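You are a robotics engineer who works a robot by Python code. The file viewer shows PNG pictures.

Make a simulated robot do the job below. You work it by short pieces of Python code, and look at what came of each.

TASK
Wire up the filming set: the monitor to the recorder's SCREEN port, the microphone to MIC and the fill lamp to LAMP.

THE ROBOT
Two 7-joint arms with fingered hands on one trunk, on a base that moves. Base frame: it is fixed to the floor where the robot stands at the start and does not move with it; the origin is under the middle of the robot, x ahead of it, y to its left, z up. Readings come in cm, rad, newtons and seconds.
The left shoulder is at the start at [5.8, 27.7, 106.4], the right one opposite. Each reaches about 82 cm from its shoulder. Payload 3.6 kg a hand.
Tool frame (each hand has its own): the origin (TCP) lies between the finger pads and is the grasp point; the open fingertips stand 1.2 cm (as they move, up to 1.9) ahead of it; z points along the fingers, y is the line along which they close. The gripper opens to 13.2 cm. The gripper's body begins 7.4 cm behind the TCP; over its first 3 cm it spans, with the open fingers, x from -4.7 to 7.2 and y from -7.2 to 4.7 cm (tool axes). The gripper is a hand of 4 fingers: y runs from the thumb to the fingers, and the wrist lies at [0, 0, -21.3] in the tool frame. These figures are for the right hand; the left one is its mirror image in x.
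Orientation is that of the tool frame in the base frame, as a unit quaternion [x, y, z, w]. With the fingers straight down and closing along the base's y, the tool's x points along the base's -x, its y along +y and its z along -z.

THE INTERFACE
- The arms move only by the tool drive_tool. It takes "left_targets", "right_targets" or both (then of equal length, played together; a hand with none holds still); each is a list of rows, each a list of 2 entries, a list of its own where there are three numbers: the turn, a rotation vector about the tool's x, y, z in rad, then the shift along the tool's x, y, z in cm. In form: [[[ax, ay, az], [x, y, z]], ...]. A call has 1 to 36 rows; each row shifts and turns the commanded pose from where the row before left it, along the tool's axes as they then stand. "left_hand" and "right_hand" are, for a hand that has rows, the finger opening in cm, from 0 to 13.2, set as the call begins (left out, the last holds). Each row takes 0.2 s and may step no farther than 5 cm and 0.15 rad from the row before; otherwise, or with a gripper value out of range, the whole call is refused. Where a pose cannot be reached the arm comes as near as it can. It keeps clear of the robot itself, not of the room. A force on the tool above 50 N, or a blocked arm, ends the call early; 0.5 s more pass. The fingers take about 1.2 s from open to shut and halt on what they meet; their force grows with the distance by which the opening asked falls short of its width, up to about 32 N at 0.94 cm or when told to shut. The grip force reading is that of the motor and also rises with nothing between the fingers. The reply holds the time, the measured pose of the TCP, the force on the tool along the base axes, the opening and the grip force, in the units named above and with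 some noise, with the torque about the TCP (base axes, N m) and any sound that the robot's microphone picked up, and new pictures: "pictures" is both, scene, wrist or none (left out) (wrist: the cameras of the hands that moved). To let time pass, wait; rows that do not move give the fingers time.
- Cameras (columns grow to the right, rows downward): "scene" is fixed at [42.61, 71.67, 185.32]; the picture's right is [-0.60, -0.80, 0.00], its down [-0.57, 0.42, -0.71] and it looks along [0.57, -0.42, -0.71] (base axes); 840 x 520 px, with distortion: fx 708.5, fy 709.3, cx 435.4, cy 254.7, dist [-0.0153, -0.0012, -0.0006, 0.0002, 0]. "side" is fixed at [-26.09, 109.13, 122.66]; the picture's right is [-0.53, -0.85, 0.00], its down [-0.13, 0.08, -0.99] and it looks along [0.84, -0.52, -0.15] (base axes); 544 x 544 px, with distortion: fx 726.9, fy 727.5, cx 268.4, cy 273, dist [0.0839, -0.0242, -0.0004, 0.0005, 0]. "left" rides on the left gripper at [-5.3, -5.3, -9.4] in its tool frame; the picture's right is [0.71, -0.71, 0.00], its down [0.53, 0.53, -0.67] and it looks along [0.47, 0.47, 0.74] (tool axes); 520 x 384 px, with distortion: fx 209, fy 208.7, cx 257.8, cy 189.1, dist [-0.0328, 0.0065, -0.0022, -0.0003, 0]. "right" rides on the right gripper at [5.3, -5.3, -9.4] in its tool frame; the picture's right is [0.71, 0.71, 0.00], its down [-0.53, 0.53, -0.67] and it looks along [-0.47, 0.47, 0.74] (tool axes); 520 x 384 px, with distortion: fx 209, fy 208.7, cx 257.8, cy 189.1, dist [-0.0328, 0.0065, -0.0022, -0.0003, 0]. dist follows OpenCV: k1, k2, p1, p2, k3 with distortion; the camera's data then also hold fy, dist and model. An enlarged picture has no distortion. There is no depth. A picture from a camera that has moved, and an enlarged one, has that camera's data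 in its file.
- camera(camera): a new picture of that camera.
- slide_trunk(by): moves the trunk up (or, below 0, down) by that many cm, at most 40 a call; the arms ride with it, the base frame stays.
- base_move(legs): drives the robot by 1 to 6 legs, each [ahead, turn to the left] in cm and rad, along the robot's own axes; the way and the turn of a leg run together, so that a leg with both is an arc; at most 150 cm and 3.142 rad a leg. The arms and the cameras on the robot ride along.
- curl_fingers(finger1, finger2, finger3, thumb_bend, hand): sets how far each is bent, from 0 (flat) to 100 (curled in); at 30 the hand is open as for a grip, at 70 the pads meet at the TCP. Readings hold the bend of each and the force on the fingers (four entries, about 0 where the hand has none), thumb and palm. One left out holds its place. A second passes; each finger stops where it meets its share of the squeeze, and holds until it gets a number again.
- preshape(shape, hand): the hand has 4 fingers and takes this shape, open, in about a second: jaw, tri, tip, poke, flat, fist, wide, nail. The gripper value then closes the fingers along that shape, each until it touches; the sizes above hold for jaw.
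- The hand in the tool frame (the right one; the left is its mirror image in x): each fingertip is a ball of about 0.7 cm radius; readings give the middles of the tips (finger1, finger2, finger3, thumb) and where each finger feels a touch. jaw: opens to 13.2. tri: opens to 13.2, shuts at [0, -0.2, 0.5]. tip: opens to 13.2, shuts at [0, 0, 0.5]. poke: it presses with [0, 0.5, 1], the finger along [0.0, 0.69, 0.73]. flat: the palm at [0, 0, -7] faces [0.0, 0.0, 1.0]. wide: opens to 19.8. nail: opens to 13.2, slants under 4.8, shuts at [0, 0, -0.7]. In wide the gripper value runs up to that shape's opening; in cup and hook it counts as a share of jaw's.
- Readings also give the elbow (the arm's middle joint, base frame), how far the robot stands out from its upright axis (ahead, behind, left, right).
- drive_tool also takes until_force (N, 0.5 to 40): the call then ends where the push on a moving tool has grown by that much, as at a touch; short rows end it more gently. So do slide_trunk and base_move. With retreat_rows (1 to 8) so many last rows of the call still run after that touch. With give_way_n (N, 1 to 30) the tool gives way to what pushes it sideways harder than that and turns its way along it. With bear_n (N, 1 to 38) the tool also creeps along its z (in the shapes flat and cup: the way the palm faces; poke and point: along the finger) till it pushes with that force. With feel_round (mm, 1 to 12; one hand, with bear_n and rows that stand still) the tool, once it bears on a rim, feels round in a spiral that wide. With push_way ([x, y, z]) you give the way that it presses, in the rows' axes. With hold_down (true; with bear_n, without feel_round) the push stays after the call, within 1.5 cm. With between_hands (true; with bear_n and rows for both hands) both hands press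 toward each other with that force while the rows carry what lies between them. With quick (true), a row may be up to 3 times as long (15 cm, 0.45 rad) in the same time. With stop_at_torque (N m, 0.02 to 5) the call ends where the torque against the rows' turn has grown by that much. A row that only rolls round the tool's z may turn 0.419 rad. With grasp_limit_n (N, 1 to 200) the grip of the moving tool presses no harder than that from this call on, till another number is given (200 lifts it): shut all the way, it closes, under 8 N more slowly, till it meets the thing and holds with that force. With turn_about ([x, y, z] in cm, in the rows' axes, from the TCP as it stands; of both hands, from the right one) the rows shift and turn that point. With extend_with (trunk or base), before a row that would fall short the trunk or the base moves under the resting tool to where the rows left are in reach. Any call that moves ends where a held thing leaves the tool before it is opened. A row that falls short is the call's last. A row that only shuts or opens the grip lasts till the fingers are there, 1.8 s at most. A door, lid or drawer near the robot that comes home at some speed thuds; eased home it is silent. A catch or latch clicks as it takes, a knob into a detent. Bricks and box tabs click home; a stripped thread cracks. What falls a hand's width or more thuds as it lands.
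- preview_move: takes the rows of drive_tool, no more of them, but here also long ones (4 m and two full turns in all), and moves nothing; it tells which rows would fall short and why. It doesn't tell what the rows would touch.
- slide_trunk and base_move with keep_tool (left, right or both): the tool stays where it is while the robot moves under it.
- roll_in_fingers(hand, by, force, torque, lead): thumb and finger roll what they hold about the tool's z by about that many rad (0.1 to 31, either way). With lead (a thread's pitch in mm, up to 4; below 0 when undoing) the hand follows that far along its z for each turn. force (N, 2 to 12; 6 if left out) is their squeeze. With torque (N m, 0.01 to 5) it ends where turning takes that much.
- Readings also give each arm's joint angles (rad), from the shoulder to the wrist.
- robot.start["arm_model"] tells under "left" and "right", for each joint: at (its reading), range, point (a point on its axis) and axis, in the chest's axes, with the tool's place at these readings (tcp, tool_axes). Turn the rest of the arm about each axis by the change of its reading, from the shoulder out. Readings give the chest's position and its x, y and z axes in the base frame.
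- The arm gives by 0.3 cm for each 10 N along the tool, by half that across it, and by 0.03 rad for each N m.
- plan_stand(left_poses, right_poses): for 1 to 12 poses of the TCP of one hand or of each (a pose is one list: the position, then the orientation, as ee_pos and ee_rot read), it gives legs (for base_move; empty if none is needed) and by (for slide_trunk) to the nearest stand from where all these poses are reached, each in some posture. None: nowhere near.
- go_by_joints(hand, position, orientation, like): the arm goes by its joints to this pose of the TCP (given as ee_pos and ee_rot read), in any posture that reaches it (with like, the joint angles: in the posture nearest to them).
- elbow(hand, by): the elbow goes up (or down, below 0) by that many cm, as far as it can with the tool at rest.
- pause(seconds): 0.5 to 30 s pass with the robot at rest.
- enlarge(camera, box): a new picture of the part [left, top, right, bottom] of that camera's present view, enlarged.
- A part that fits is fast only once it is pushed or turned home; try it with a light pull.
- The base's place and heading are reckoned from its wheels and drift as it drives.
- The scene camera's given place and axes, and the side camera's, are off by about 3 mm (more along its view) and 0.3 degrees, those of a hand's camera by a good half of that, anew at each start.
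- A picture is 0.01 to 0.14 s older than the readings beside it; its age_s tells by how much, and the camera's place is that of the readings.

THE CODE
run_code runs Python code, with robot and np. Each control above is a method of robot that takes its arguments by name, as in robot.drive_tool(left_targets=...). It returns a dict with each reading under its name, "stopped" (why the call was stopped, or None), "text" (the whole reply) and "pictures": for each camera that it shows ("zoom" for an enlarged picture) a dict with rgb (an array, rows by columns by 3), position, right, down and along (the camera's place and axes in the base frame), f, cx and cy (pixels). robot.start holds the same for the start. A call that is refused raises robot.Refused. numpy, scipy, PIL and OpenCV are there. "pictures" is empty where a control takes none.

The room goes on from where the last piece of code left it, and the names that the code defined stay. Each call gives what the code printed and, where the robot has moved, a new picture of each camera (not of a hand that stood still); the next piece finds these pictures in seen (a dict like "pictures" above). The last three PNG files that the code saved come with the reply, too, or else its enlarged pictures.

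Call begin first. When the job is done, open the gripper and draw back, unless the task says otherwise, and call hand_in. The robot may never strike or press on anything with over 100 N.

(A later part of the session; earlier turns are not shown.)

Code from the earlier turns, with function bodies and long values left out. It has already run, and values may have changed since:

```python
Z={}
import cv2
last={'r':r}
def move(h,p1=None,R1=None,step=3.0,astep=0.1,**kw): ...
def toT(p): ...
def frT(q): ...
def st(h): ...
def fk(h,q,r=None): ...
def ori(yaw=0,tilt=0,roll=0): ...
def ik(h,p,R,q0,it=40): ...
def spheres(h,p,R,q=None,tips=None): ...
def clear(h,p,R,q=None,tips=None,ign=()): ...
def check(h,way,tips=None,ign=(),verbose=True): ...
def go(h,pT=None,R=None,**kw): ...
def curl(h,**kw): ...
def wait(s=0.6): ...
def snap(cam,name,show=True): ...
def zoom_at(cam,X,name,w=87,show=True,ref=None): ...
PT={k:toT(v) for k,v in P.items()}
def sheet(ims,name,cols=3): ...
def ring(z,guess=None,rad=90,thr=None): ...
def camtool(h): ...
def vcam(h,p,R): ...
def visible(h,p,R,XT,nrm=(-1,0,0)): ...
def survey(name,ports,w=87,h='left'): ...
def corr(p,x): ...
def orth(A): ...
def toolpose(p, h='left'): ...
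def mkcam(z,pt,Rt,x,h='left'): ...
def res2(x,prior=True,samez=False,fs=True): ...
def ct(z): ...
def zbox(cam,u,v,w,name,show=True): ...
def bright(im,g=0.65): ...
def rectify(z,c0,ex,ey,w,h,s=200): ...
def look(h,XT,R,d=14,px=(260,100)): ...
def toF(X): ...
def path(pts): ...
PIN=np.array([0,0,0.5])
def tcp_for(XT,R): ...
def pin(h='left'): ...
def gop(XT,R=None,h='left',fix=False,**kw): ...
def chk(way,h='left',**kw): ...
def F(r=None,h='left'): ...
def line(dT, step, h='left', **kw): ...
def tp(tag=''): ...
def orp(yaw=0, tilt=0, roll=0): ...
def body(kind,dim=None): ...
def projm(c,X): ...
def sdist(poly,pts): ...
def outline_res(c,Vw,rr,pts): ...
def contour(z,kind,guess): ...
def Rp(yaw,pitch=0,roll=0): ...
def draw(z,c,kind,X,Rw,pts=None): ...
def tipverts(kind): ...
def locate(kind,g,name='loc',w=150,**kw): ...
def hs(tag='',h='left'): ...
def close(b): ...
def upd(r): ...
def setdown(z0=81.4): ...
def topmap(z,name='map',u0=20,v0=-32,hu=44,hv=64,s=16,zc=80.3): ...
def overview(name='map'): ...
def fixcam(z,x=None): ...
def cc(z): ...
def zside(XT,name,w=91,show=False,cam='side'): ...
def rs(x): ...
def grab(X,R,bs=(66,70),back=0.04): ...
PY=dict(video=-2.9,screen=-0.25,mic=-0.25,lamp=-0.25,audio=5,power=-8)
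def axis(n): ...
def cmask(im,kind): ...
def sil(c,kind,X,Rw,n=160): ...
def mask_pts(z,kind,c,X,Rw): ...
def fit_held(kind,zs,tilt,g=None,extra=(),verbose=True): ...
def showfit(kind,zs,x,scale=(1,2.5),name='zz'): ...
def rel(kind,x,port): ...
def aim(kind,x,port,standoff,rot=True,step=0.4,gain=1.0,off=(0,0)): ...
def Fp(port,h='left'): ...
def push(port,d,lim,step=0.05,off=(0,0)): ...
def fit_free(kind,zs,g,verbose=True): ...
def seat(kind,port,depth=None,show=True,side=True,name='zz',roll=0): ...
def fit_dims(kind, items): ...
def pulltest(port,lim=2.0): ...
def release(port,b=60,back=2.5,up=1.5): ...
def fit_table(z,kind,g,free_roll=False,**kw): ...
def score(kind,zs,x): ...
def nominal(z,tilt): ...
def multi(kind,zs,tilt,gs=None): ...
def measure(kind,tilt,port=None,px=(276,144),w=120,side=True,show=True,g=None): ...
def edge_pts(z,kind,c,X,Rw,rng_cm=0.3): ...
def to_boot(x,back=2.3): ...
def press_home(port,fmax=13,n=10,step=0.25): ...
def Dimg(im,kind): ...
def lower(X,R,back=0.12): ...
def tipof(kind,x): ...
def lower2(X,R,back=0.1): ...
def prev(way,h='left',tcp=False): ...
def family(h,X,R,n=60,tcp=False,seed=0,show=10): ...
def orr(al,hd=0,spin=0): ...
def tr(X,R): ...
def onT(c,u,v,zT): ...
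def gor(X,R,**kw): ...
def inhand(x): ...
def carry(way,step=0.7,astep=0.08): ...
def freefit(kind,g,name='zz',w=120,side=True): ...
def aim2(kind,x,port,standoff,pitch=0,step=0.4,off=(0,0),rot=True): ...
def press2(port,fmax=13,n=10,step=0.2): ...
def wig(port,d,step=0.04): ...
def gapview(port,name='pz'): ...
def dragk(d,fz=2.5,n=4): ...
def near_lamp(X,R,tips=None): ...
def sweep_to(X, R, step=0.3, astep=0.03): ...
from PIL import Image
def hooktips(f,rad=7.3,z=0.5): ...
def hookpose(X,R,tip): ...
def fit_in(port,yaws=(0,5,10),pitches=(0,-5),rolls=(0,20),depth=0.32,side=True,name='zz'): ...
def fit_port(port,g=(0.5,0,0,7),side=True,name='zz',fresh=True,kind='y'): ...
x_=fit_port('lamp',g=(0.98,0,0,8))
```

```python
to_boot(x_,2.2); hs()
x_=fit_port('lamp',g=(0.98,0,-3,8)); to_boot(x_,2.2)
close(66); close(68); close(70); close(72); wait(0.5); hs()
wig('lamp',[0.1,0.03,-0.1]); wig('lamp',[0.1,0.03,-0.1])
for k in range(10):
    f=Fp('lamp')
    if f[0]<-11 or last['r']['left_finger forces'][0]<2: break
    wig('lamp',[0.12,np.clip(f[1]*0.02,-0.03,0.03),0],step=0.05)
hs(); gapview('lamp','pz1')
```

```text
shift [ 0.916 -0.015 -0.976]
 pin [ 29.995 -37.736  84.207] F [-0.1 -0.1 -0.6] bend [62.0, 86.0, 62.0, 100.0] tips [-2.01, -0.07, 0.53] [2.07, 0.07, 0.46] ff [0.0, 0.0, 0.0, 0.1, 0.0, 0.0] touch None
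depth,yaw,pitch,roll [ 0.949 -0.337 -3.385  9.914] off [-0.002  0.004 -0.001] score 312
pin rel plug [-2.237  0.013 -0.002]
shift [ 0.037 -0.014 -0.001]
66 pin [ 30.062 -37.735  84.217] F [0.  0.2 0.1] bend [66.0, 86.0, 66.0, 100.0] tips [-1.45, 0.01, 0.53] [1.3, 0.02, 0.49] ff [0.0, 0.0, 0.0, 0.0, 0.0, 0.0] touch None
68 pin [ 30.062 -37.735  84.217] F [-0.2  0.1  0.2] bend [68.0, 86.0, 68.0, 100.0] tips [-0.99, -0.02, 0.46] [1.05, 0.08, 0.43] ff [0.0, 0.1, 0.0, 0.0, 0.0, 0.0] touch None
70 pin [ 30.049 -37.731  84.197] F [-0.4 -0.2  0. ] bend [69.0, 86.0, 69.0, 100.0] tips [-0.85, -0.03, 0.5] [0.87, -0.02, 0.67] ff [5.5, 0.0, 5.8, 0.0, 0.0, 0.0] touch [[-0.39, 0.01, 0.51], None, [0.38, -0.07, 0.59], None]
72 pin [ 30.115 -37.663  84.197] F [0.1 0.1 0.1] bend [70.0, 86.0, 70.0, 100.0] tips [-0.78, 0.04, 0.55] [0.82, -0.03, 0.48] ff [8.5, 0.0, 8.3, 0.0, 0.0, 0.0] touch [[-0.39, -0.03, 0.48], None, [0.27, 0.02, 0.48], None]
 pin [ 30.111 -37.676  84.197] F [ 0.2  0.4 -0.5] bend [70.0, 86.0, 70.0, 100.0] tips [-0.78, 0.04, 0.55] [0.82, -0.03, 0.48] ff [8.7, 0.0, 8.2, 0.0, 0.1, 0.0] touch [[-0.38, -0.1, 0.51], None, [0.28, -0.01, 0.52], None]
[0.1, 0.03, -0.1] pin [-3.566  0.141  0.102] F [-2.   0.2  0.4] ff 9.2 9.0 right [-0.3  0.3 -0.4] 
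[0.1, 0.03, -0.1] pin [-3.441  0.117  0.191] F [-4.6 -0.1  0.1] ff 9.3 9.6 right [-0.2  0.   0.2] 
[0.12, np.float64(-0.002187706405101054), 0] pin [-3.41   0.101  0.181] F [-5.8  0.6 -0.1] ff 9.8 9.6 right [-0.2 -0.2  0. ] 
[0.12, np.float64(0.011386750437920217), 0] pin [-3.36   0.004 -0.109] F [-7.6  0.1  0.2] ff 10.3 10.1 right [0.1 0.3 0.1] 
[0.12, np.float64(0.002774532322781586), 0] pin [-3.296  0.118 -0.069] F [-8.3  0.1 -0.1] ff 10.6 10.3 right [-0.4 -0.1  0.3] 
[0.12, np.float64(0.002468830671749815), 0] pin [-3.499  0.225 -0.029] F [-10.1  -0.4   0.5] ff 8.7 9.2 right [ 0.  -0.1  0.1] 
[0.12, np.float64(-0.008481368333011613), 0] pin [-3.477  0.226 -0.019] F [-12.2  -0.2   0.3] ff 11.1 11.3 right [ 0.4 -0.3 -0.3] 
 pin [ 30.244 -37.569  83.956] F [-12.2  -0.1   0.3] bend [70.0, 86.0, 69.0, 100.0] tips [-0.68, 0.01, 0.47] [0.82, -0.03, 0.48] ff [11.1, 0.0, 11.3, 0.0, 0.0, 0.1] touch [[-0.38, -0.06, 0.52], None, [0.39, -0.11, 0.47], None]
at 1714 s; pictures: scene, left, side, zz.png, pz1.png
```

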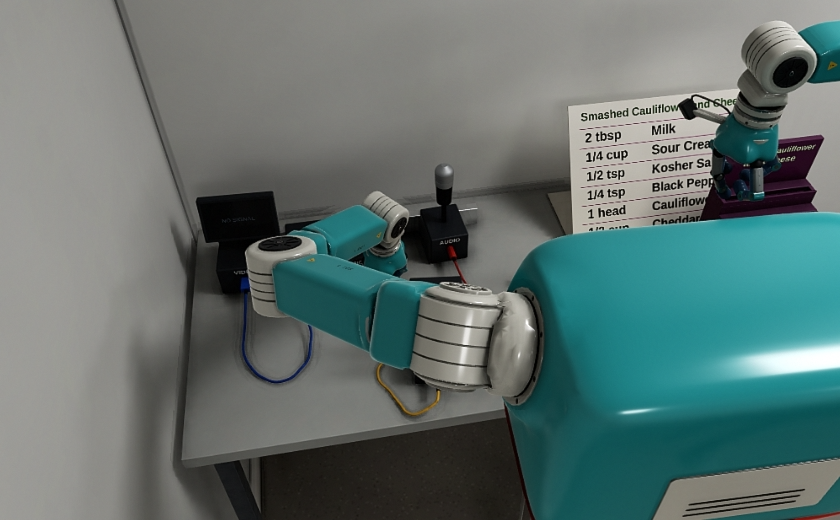

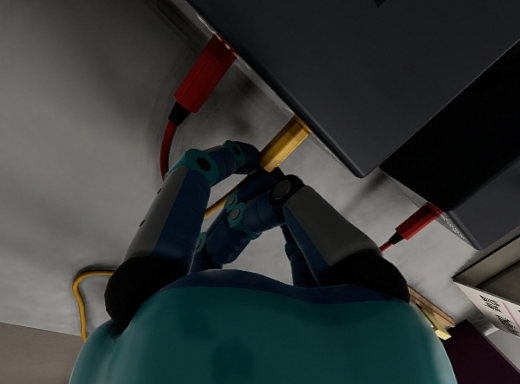

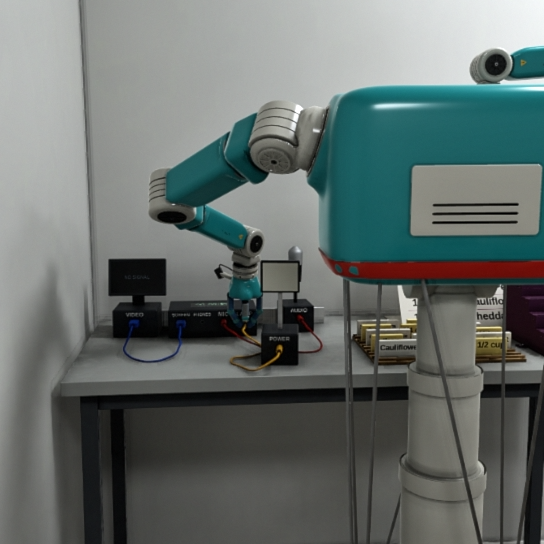

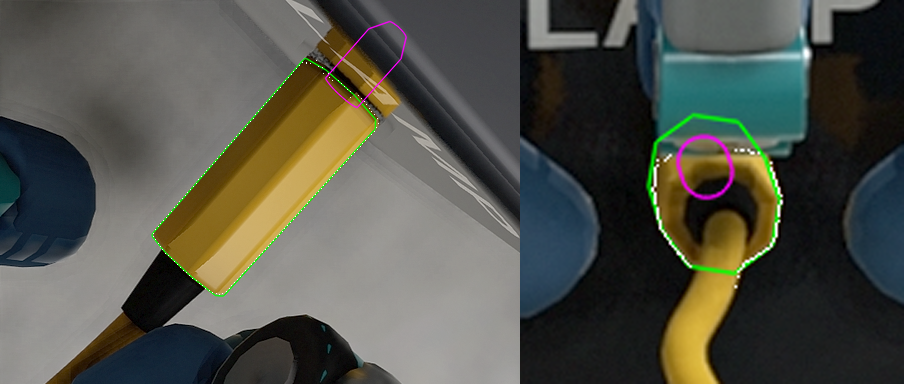

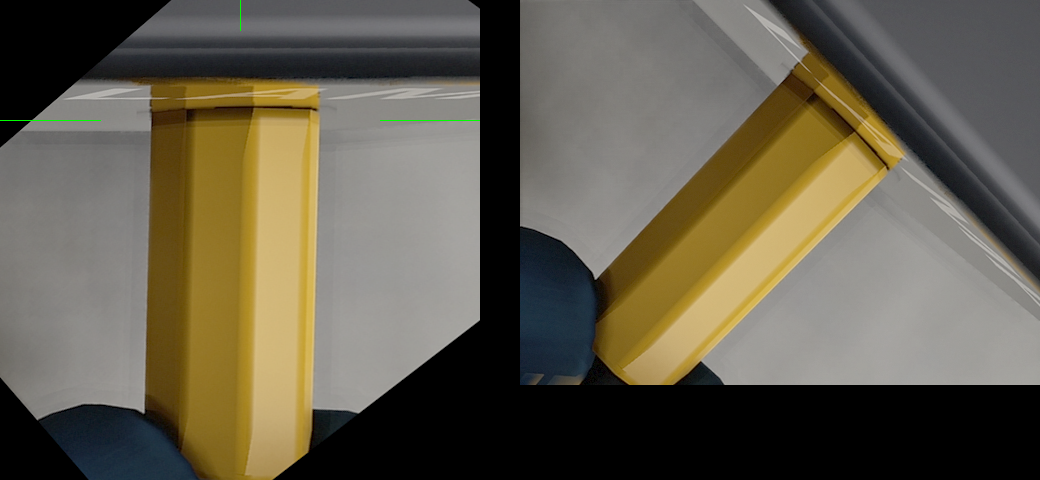

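```python
for k in range(8):
    f=Fp('lamp')
    if f[0]>-3.5: break
    wig('lamp',[-0.15 if f[0]<-7 else -0.08,np.clip(f[1]*0.02,-0.03,0.03),np.clip(f[2]*0.02,-0.03,0.03)],step=0.05)
curl('left',finger1=69,finger3=69); curl('left',finger1=67,finger3=67); hs()
release('lamp',b=62,back=1,up=1.2); hs()
x_=fit_port('lamp',g=(0.98,0,0,8)); gapview('lamp','pz1')
```

```text
[-0.15, np.float64(-0.0031578458357277945), np.float64(0.005199999999999999)] pin [-3.308  0.054 -0.099] F [-8.7 -0.5  0.1] ff 10.4 10.6 right [ 0.  -0.1  0. ] 
[-0.15, np.float64(-0.009248372696914175), np.float64(0.0024)] pin [-3.33   0.075 -0.069] F [-6.9 -0.7 -0.4] ff 9.9 10.5 right [ 0.4 -0.1  0.2] 
[-0.08, np.float64(-0.014235941790807996), np.float64(-0.0084)] pin [-3.337  0.049 -0.089] F [-6.   0.1 -0. ] ff 10.4 10.2 right [-0.1  0.2 -0.1] 
[-0.08, np.float64(0.0029573453575061125), np.float64(-0.00019999999999999998)] pin [-3.345  0.067 -0.089] F [-4.6 -0.6 -0.4] ff 9.8 10.4 right [ 0.   0.1 -0. ] 
[-0.08, np.float64(-0.012816137079214425), np.float64(-0.007599999999999999)] pin [-3.333 -0.085  0.001] F [-3.4  0.5 -0.2] ff 9.8 9.5 right [-0.5  0.1  0.5] 
 pin [ 30.437 -37.63   84.107] F [-0.5  0.2 -0. ] bend [67.0, 86.0, 67.0, 100.0] tips [-1.16, -0.05, 0.55] [1.19, 0.02, 0.48] ff [0.0, 0.0, 0.0, 0.0, 0.0, 0.1] touch None
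 pin [ 29.377 -37.674  85.196] F [0.3 0.1 0.3] bend [62.0, 86.0, 62.0, 100.0] tips [-1.95, -0.06, 0.45] [1.99, 0.01, 0.53] ff [0.0, 0.0, 0.1, 0.0, 0.1, 0.0] touch None
depth,yaw,pitch,roll [ 1.095  0.507  0.135 10.731] off [-0.005  0.025  0.009] score 344
pin rel plug [-2.976  0.04   1.283]
at 1727 s; pictures: scene, left, side, zz.png, pz1.png
```

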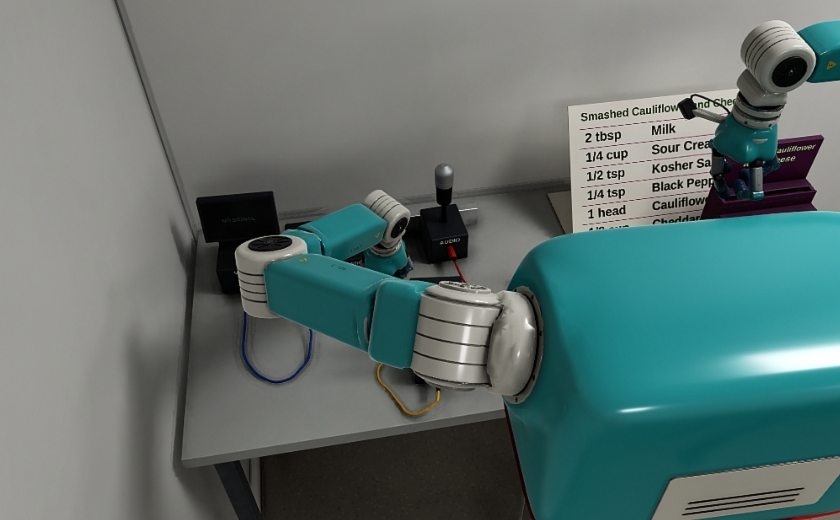

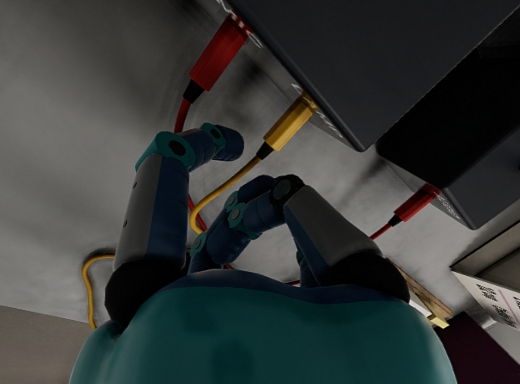

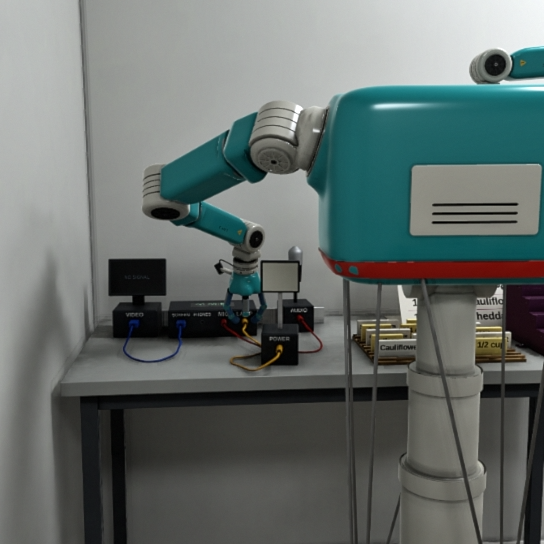

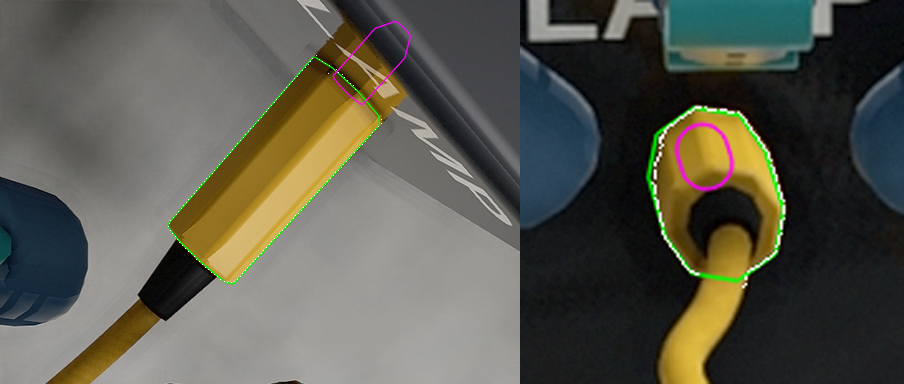

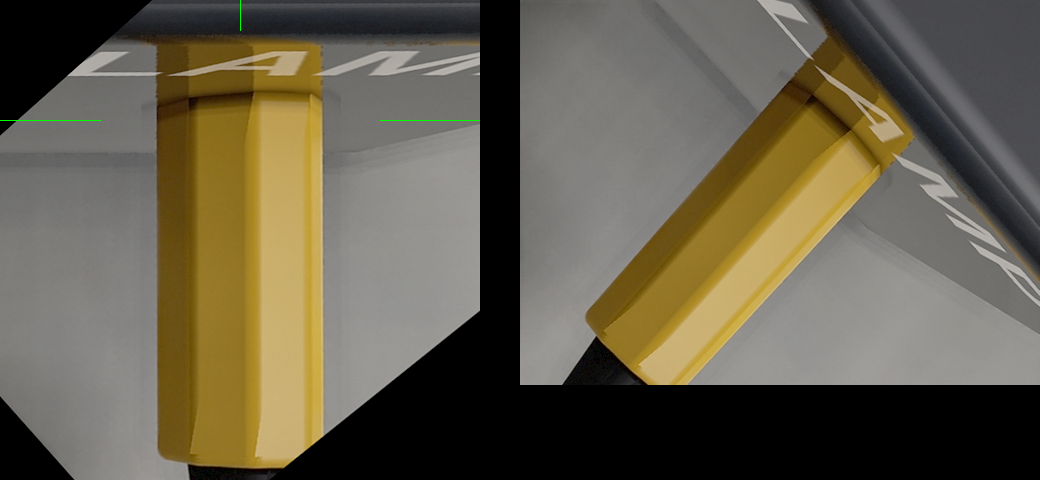

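```python
print({k:v for k,v in PT.items()},PY)
line([0,0,5],0.6,until_force=3); wait(0.5)
def gapim(port,w=87):
    z=zoom_at('left',frT(PT[port]-axis(port)*0.5),'pz',w=w,show=False)
    ex=-Rp(PY[port]).apply([0,1,0]); ey=-axis(port)
    im=rectify(z,PT[port]-axis(port)*1.0,ex,ey,4,4,s=100); im=np.ascontiguousarray(bright(im,0.55))
    cv2.putText(im,port,(8,390),0,0.8,(0,255,0),2); return im
ims=[]
way=[([29,-36,90],orp(0,12)),([29.5,-26,90],orp(0,12)),([31,-15,90],orp(0,12))]
print(chk(way))
gop(*way[0],step=1.0); wait(0.5); ims+=[gapim('mic'),gapim('lamp')]
sheet(ims,'g1')
```

```text
{'video': array([ 35.37 , -10.964,  83.973]), 'screen': array([ 33.779, -22.237,  83.973]), 'phones': array([ 33.76 , -27.42 ,  83.973]), 'mic': array([ 33.77 , -32.61 ,  83.975]), 'mic2': array([ 34.119, -32.772,  84.026]), 'lamp': array([ 33.72 , -37.81 ,  83.975]), 'audio': array([ 36.38 , -51.79 ,  83.975]), 'power': array([  6.903, -43.638,  83.971]), 'y1tip': array([ 31.711, -30.738,  80.713]), 'y2tip': array([ 20.139, -30.704,  80.703]), 'r1tip': array([  6.771, -16.923,  80.732]), 'r2tip': array([  6.864, -28.515,  80.654]), 'recBL': array([ 34.028, -19.332,  80.373]), 'recBR': array([ 34.406, -41.093,  80.137]), 'lampBL': array([ 12.436, -40.311,  95.023]), 'lampBR': array([ 11.269, -48.634,  95.066]), 'micBL': array([ 36.624, -48.225,  80.449]), 'micBR': array([ 37.443, -55.891,  80.071]), 'monBR': array([ 40.768, -18.571,  89.798]), 'monTL': array([43.857, -4.39 , 98.747]), 'monTR': array([ 43.084, -18.784,  98.857]), 'monBL': array([40.995, -4.34 , 89.926]), 'lampTL': array([ 12.818, -40.403, 101.885]), 'lampTR': array([ 11.695, -48.64 , 101.903]), 'mictop': array([ 41.811, -51.631, 101.678]), 'rTL': array([ 34.162, -19.581,  87.169]), 'rTR': array([ 34.619, -41.114,  86.934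]), 'lbTL': array([  8.302, -39.983,  86.65 ]), 'lbTR': array([  7.322, -47.857,  86.684])} {'video': -2.9, 'screen': -0.25, 'mic': -0.25, 'lamp': -0.25, 'audio': 3.3, 'power': -6.8}
[ 28.896 -36.     90.489] clear (4.7, 'tip0', 'rplug2') ikerr 0.0 elbow [  2.469 -19.241 119.855] q [ 0.938  1.071 -1.187  1.577 -1.941  1.142  0.809]
[ 29.396 -26.     90.489] clear (4.4, 'tip0', 'rec') ikerr 0.0 elbow [ -0.458 -16.335 121.209] q [ 0.873  1.201 -1.153  1.437 -1.795  1.047  0.516]
[ 30.896 -15.     90.489] clear (3.5, 'tip2', 'rec') ikerr 0.0 elbow [ -0.833 -16.136 120.871] q [ 0.844  1.203 -1.1    1.065 -1.591  1.024  0.072]
3.5
at 1731 s; pictures: scene, left, side, g1.png
```

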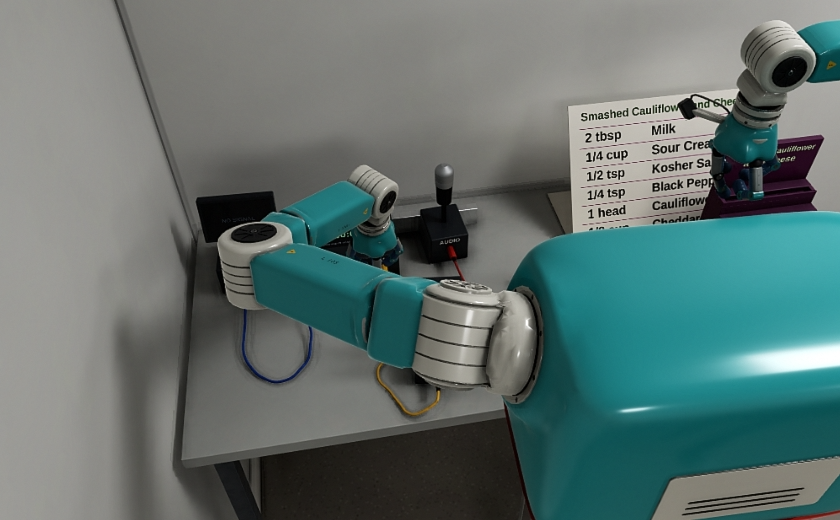

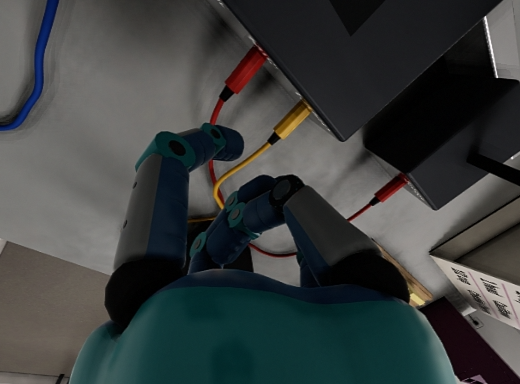

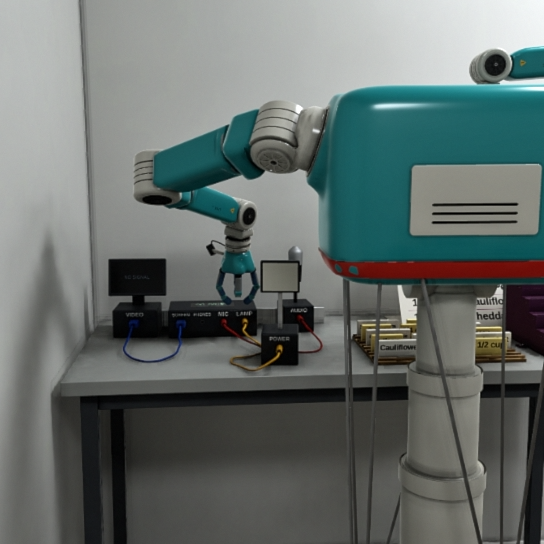

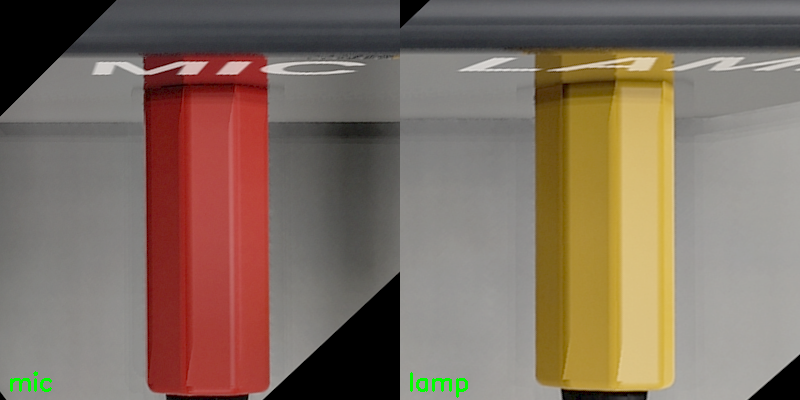

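```python
ims=[]
w2=[([31,-44,92],orp(0,8))]
print(chk(w2))
if chk(w2,verbose=False)>1.5:
    gop(*w2[0],step=1.0,until_force=4); wait(0.5)
ims.append(gapim('audio'))
w3=[([29,-36,91],orp(0,12))]+way[1:]
print(chk(w3))
gop(*w3[0],step=1.5); gop(*w3[1],step=1.5); wait(0.5); ims.append(gapim('screen'))
gop(*w3[2],step=1.5); wait(0.5); ims.append(gapim('video'))
sheet(ims,'g2'); st('left')
```

```text
[ 30.93  -44.     92.495] clear (4.7, 'tip0', 'rec') ikerr 0.0 elbow [  6.949 -24.995 119.478] q [ 1.07   0.867 -1.194  1.446 -1.894  1.294  0.861]
4.7
[ 28.896 -36.     91.489] clear (5.0, 'tip0', 'rec') ikerr 0.0 elbow [  2.426 -19.031 120.313] q [ 0.943  1.083 -1.173  1.595 -1.934  1.162  0.811]
[ 29.396 -26.     90.489] clear (4.4, 'tip0', 'rec') ikerr 0.0 elbow [ -0.469 -16.32  121.168] q [ 0.865  1.2   -1.145  1.438 -1.8    1.049  0.516]
[ 30.896 -15.     90.489] clear (3.5, 'tip2', 'rec') ikerr 0.0 elbow [ -0.838 -16.121 120.858] q [ 0.838  1.201 -1.092  1.066 -1.596  1.025  0.073]
3.5
left T [ 30.992 -15.095  90.66 ] elbow [ -0.857 -16.287 121.02 ] F [0.447 0.007 0.9  ] q [ 0.848  1.203 -1.096  1.07  -1.604  1.037  0.086]
at 1742 s; pictures: scene, left, side, g2.png
```

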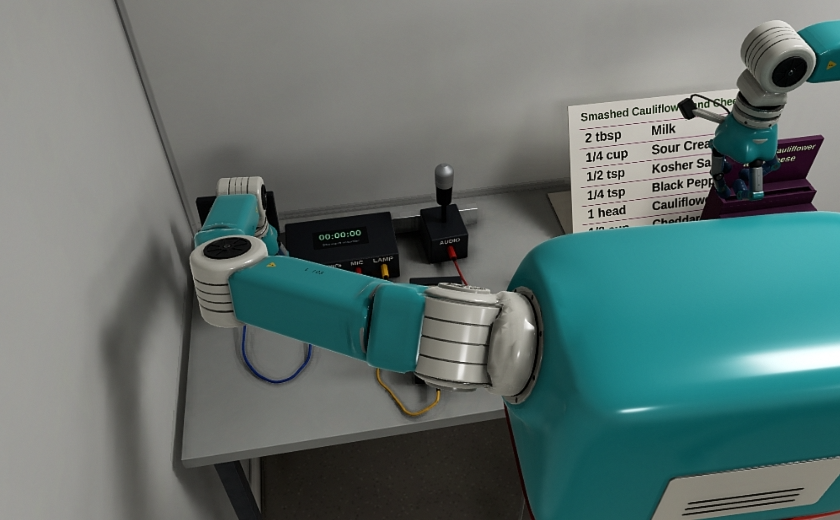

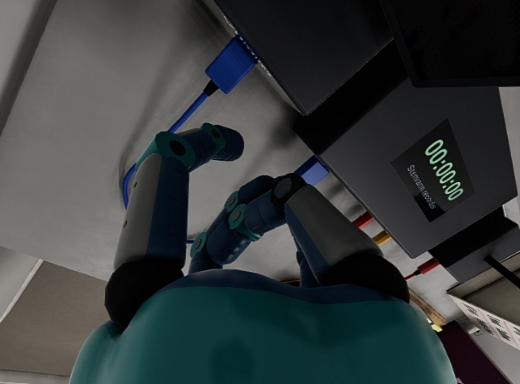

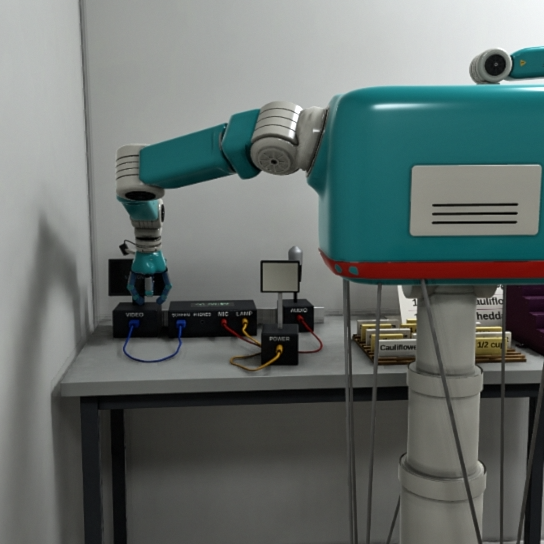

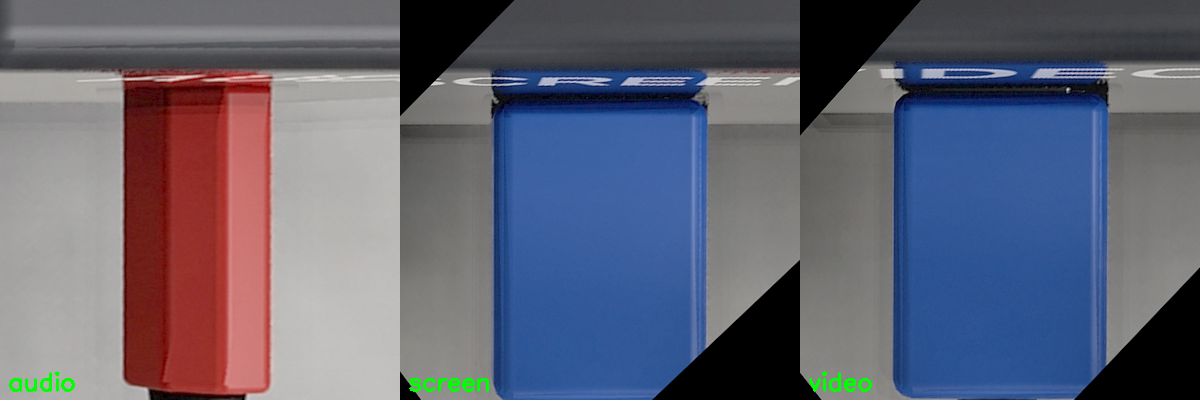

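```python
def gapz(port):
    z=zoom_at('left',frT(PT[port]-axis(port)*0.2),'pz',w=60,show=False)
    ex=-Rp(PY[port]).apply([0,1,0]); ey=-axis(port)
    im=rectify(z,PT[port]-axis(port)*0.3+[0,0,0.4],ex,ey,3.2,1.6,s=220); im=np.ascontiguousarray(bright(im,0.5))
    cv2.putText(im,port,(8,340),0,0.8,(0,255,0),2); cv2.line(im,(20,20),(20,42),(0,255,0),2); print(port,'cam',toT(z['position'])); return im
w4=[([31.2,-16,88],orp(-3,12)),([29.7,-27.3,88],orp(0,12))]
print(chk(w4))
gop(*w4[0],step=1.0,until_force=3); wait(0.5); a=gapz('video')
line([-1.5,0,2],1.0); gop(w4[1][0]+np.array([0,0,2]),w4[1][1],step=1.5); gop(*w4[1],step=1.0,until_force=3); wait(0.5); b=gapz('screen')
Image.fromarray(np.vstack([a,b])).save('g3.png')
```

```text
[ 31.096 -15.995  88.489] clear (2.3, 'tip2', 'rec') ikerr 0.0 elbow [ -0.344 -16.827 119.648] q [ 0.825  1.157 -1.099  1.032 -1.601  0.997  0.018]
[ 29.596 -27.3    88.489] clear (2.3, 'tip2', 'rec') ikerr 0.0 elbow [  0.255 -17.188 120.028] q [ 0.864  1.151 -1.173  1.41  -1.83   1.022  0.545]
2.3
video cam [ 34.674 -10.799  98.61 ]
screen cam [ 32.951 -22.238  98.54 ]
at 1748 s; pictures: scene, left, side, g3.png
```

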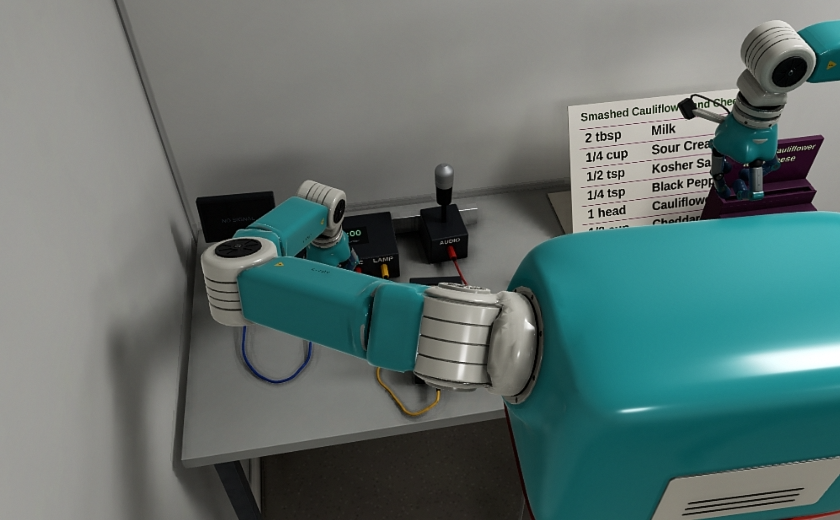

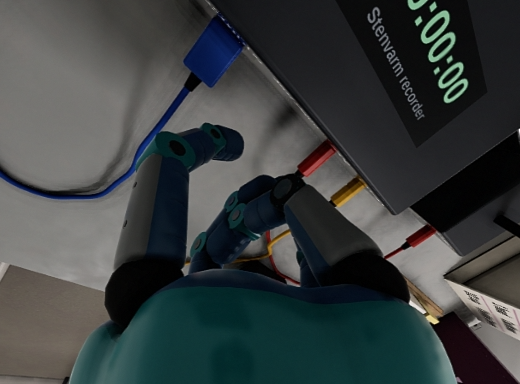

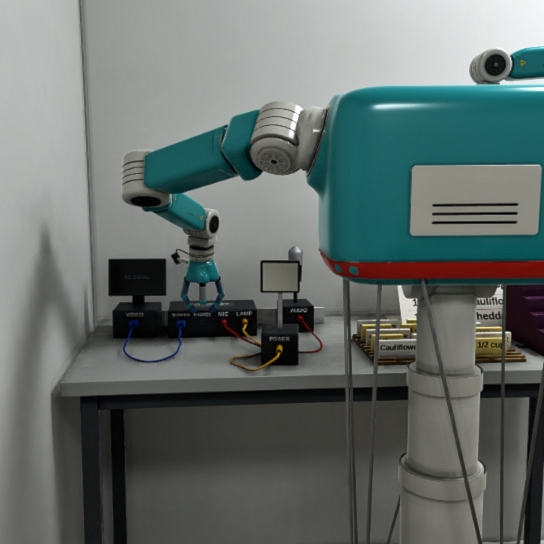

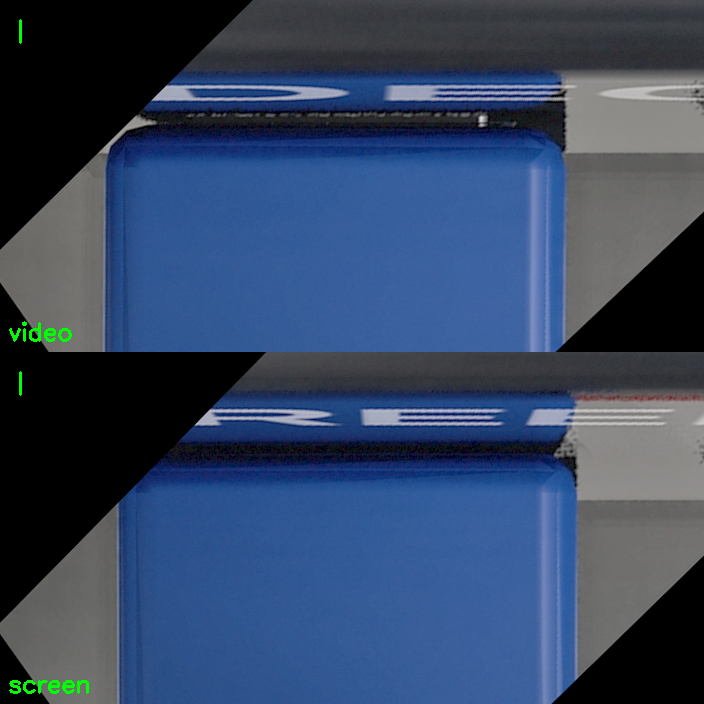

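```python
R_=orp(PY['video'],14); B=PT['video']-axis('video')*3.9
w5=[(np.array([29,-27,90.]),orp(0,12)),(B+[-0.3,0,6],R_),(B+[0,0,1.5],R_),(B,R_),(B+axis('video')*0.6,R_)]
chk(w5,ign=('bplug1',))
gop(*w5[0],step=1.5); gop(*w5[1],step=1.5); st('left'); gop(*w5[2],step=0.8,until_force=3); wait(0.5); hs()
xb=seat('b','video')
```

```text
[ 28.896 -27.     90.489] clear (4.8, 'tip0', 'rec') ikerr 0.0 elbow [ -0.58  -16.264 121.063] q [ 0.859  1.201 -1.139  1.479 -1.824  1.059  0.559]
[ 31.055 -10.761  90.458] clear (2.9, 'cam', 'wall') ikerr 0.0 elbow [ -0.967 -16.187 120.245] q [ 0.813  1.189 -1.044  0.904 -1.514  1.006 -0.171]
[ 31.355 -10.761  85.958] clear (2.6, 'kn3', 'monb') ikerr 0.0 elbow [  0.492 -18.339 117.357] q [ 0.795  1.066 -1.044  0.724 -1.502  0.952 -0.271]
[ 31.355 -10.761  84.458] clear (1.4, 'kn3', 'monb') ikerr 0.0 elbow [  1.012 -19.255 116.365] q [ 0.792  1.019 -1.04   0.65  -1.493  0.936 -0.316]
[ 31.954 -10.791  84.458] clear (1.0, 'kn3', 'monb') ikerr 0.0 elbow [  1.835 -20.16  116.149] q [ 0.815  0.985 -1.037  0.58  -1.487  0.947 -0.354]
left T [ 31.031 -10.644  90.35 ] elbow [ -1.207 -16.221 120.34 ] F [ 0.27  -0.085 -0.5  ] q [ 0.817  1.199 -1.058  0.908 -1.489  1.002 -0.183]
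 pin [ 31.284 -10.768  85.615] F [0.2 0.2 0.2] bend [62.0, 86.0, 62.0, 100.0] tips [-1.95, -0.06, 0.45] [1.99, 0.01, 0.53] ff [0.1, 0.1, 0.0, 0.1, 0.0, 0.1] touch None
plug [ 33.822 -10.906  83.94   -3.389   1.122   0.302  -0.022   0.02   -0.085] [160, 132]
tip rel. port (along,left,up) [ 0.85  -0.041  0.014] yaw,pitch,roll rel [-0.489  1.122  0.302]
at 1755 s; pictures: scene, left, side, zz.png
```

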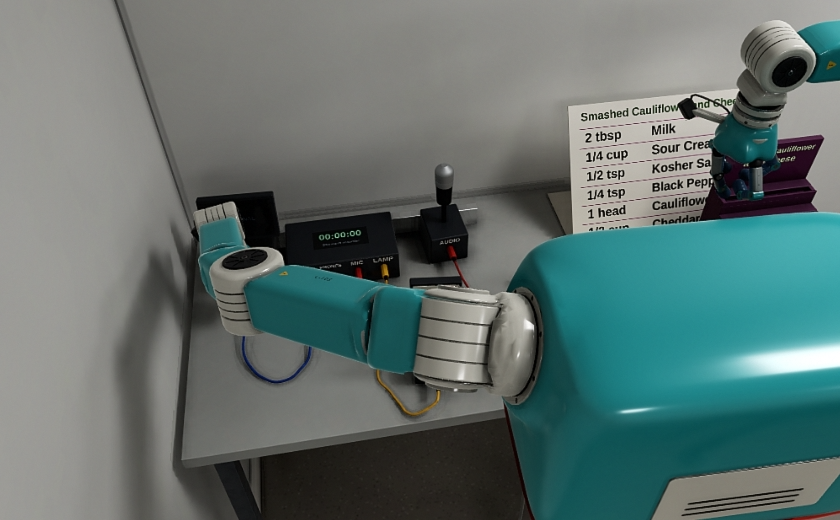

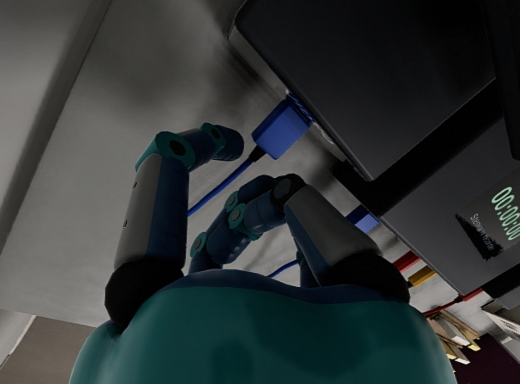

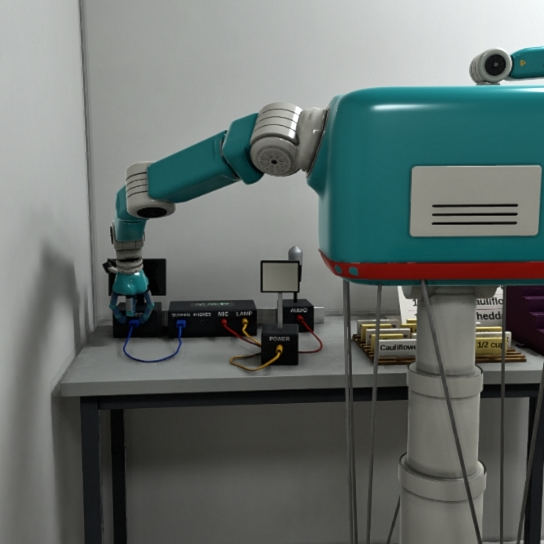

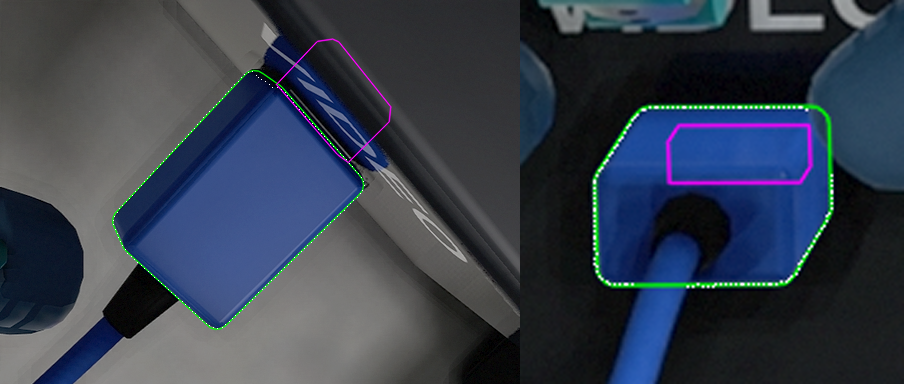

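```python
to_boot(xb,2.35); hs()
xb=seat('b','video',show=False); to_boot(xb,2.33)
close(66); close(68); close(70); close(72); wait(0.5); hs()
u0=pin()[0]
for k in range(10):
    f=Fp('video')
    if f[0]<-10.5 or last['r']['left_finger forces'][0]<2 or pin()[0]-u0>0.7: break
    wig('video',[0.12,np.clip(f[1]*0.02,-0.03,0.03),np.clip(f[2]*0.02,-0.03,0.03)+(0.03 if k<2 else 0)],step=0.05)
hs(); Image.fromarray(gapz('video')).save('g3.png')
```

```text
shift [ 0.126  0.076 -1.755]
 pin [ 31.642 -10.762  83.655] F [-0.2  0.   0. ] bend [62.0, 86.0, 62.0, 100.0] tips [-1.95, -0.06, 0.45] [1.99, 0.01, 0.53] ff [0.0, 0.0, 0.1, 0.0, 0.0, 0.0] touch None
plug [ 33.917 -10.894  83.916  -3.288   1.087  -0.064  -0.029   0.064  -0.109] [160, 87]
tip rel. port (along,left,up) [ 0.944 -0.019 -0.012] yaw,pitch,roll rel [-0.388  1.087 -0.064]
shift [0.029 0.07  0.064]
66 pin [ 31.535 -10.751  83.585] F [-0.2 -0.   0.2] bend [66.0, 86.0, 66.0, 100.0] tips [-1.29, -0.02, 0.5] [1.28, 0.05, 0.46] ff [0.0, 0.0, 0.0, 0.1, 0.1, 0.0] touch None
68 pin [ 31.535 -10.752  83.585] F [ 0.   0.1 -0.1] bend [68.0, 86.0, 68.0, 100.0] tips [-1.0, 0.05, 0.58] [0.97, -0.03, 0.54] ff [0.0, 0.0, 0.0, 0.0, 0.0, 0.0] touch None
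70 pin [ 31.543 -10.724  83.615] F [-0.5  0.3  0.2] bend [69.0, 86.0, 69.0, 100.0] tips [-0.71, -0.04, 0.59] [0.8, -0.01, 0.51] ff [3.6, 0.0, 4.1, 0.1, 0.0, 0.0] touch [[-0.35, -0.12, 0.47], None, [0.44, -0.06, 0.37], None]
72 pin [ 31.68  -10.857  83.715] F [-1.1 -0.7  0.2] bend [70.0, 86.0, 71.0, 100.0] tips [-0.68, -0.05, 0.45] [0.45, -0.05, 0.24] ff [6.2, 0.0, 7.1, 0.1, 0.0, 0.0] touch [[-0.42, -0.09, 0.25], None, [0.14, -0.1, 0.17], None]
 pin [ 31.675 -10.848  83.725] F [-0.6 -1.1 -0.2] bend [70.0, 86.0, 71.0, 100.0] tips [-0.68, -0.05, 0.45] [0.45, -0.05, 0.24] ff [6.2, 0.1, 7.4, 0.0, 0.0, 0.0] touch [[-0.37, -0.14, 0.17], None, [0.26, -0.06, 0.25], None]
[0.12, np.float64(-0.022124930357821447), np.float64(0.0266)] pin [-3.701 -0.062 -0.248] F [-0.4 -1.  -0.1] ff 6.1 7.4 right [-0.2 -0.2  0.1] 
[0.12, np.float64(-0.020839091450096485), np.float64(0.027999999999999997)] pin [-3.803  0.286 -0.418] F [-3.4  0.3  0.1] ff 5.8 5.4 right [-0.1  0.2  0.2] 
[0.12, np.float64(0.00698143013632167), np.float64(0.0024)] pin [-3.709  0.086 -0.328] F [-3.1 -0.2  0.2] ff 1.9 3.3 right [ 0.1 -0.2 -0.3] 
 pin [ 31.671 -10.691  83.645] F [-3.1 -0.1  0.2] bend [71.0, 86.0, 72.0, 100.0] tips [-0.4, -0.04, 0.45] [0.33, -0.03, 0.35] ff [1.9, 0.1, 3.3, 0.1, 0.0, 0.0] touch [[-0.27, -0.39, 0.24], None, [0.24, -0.28, 0.01], None]
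video cam [34.873 -5.724 94.51 ]
at 1769 s; pictures: scene, left, side, g3.png
```

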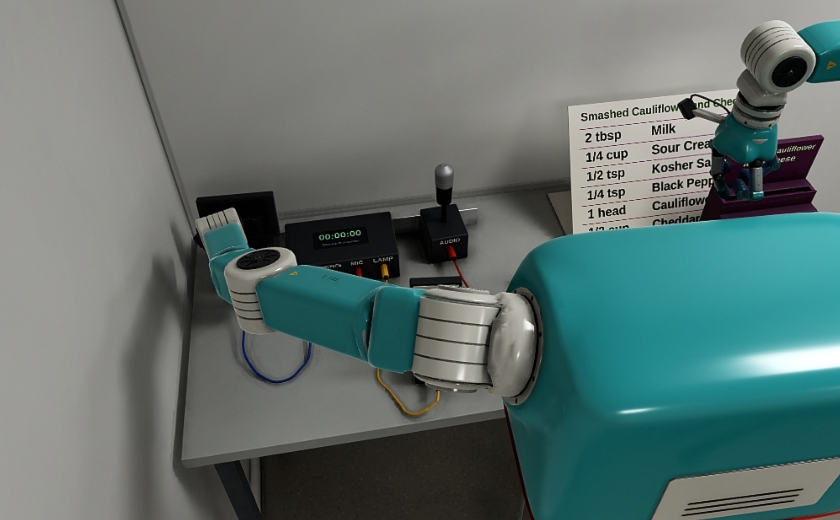

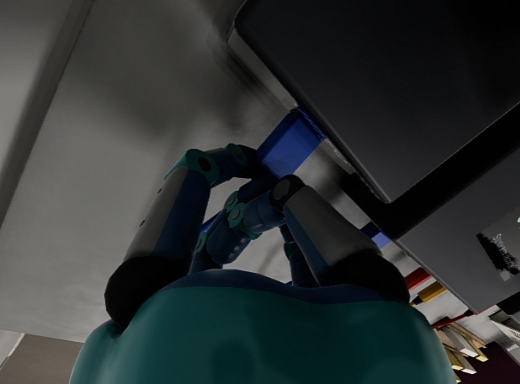

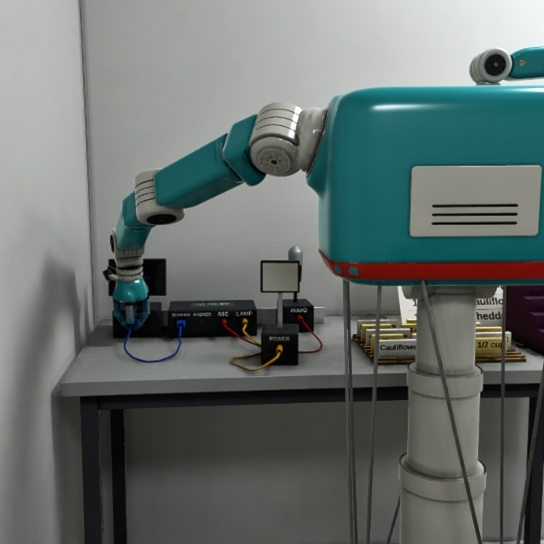

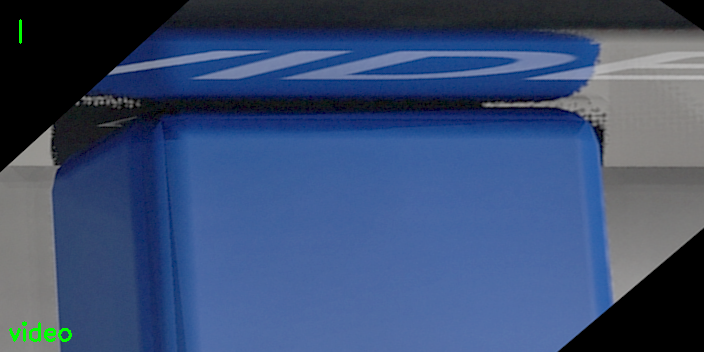

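```python
wig('video',[-0.3,0,0],step=0.05)
curl('left',finger1=67,finger3=67); curl('left',finger1=63,finger3=63); hs()
line([0,0,0.28],0.07); wait(0.5); hs()
xb=seat('b','video')
pt,Rt=toolpose(Z['hw'])[:2]; now=toT(pt+Rt.apply(PIN)); print('vision pin',now,'rel',Rp(*xb[3:6]).inv().apply(now-xb[:3]), 'with off',Rp(*xb[3:6]).inv().apply(now-xb[:3]-xb[6:9]))
zside(PT['video']-axis('video')*3.5,'zs',w=50,show=True)
```

```text
[-0.3, 0, 0] pin [-3.826  0.108 -0.178] F [-0.3  0.2  0. ] ff 1.9 3.2 right [-0.1  0.1  0.1] 
 pin [ 31.569 -10.712  83.815] F [-0.1 -0.2 -0.2] bend [64.0, 86.0, 63.0, 100.0] tips [-1.78, -0.01, 0.45] [1.97, -0.01, 0.55] ff [0.1, 0.0, 0.1, 0.0, 0.0, 0.1] touch None
 pin [ 31.607 -10.804  84.135] F [-0.  -0.2 -0.5] bend [64.0, 86.0, 63.0, 100.0] tips [-1.78, -0.01, 0.45] [1.97, -0.01, 0.55] ff [0.1, 0.0, 0.0, 0.0, 0.0, 0.0] touch None
plug [ 33.777 -10.9    84.101  -3.118  -3.53   -0.548  -0.015  -0.032  -0.08 ] [160, 74]
tip rel. port (along,left,up) [ 0.801 -0.026 -0.02 ] yaw,pitch,roll rel [-0.218 -3.53  -0.548]
vision pin [ 31.587 -10.888  84.135] rel [-2.185 -0.106 -0.101] with off [-2.177 -0.074 -0.02 ]
at 1776 s; pictures: scene, left, side, zz.png, zs.png
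```

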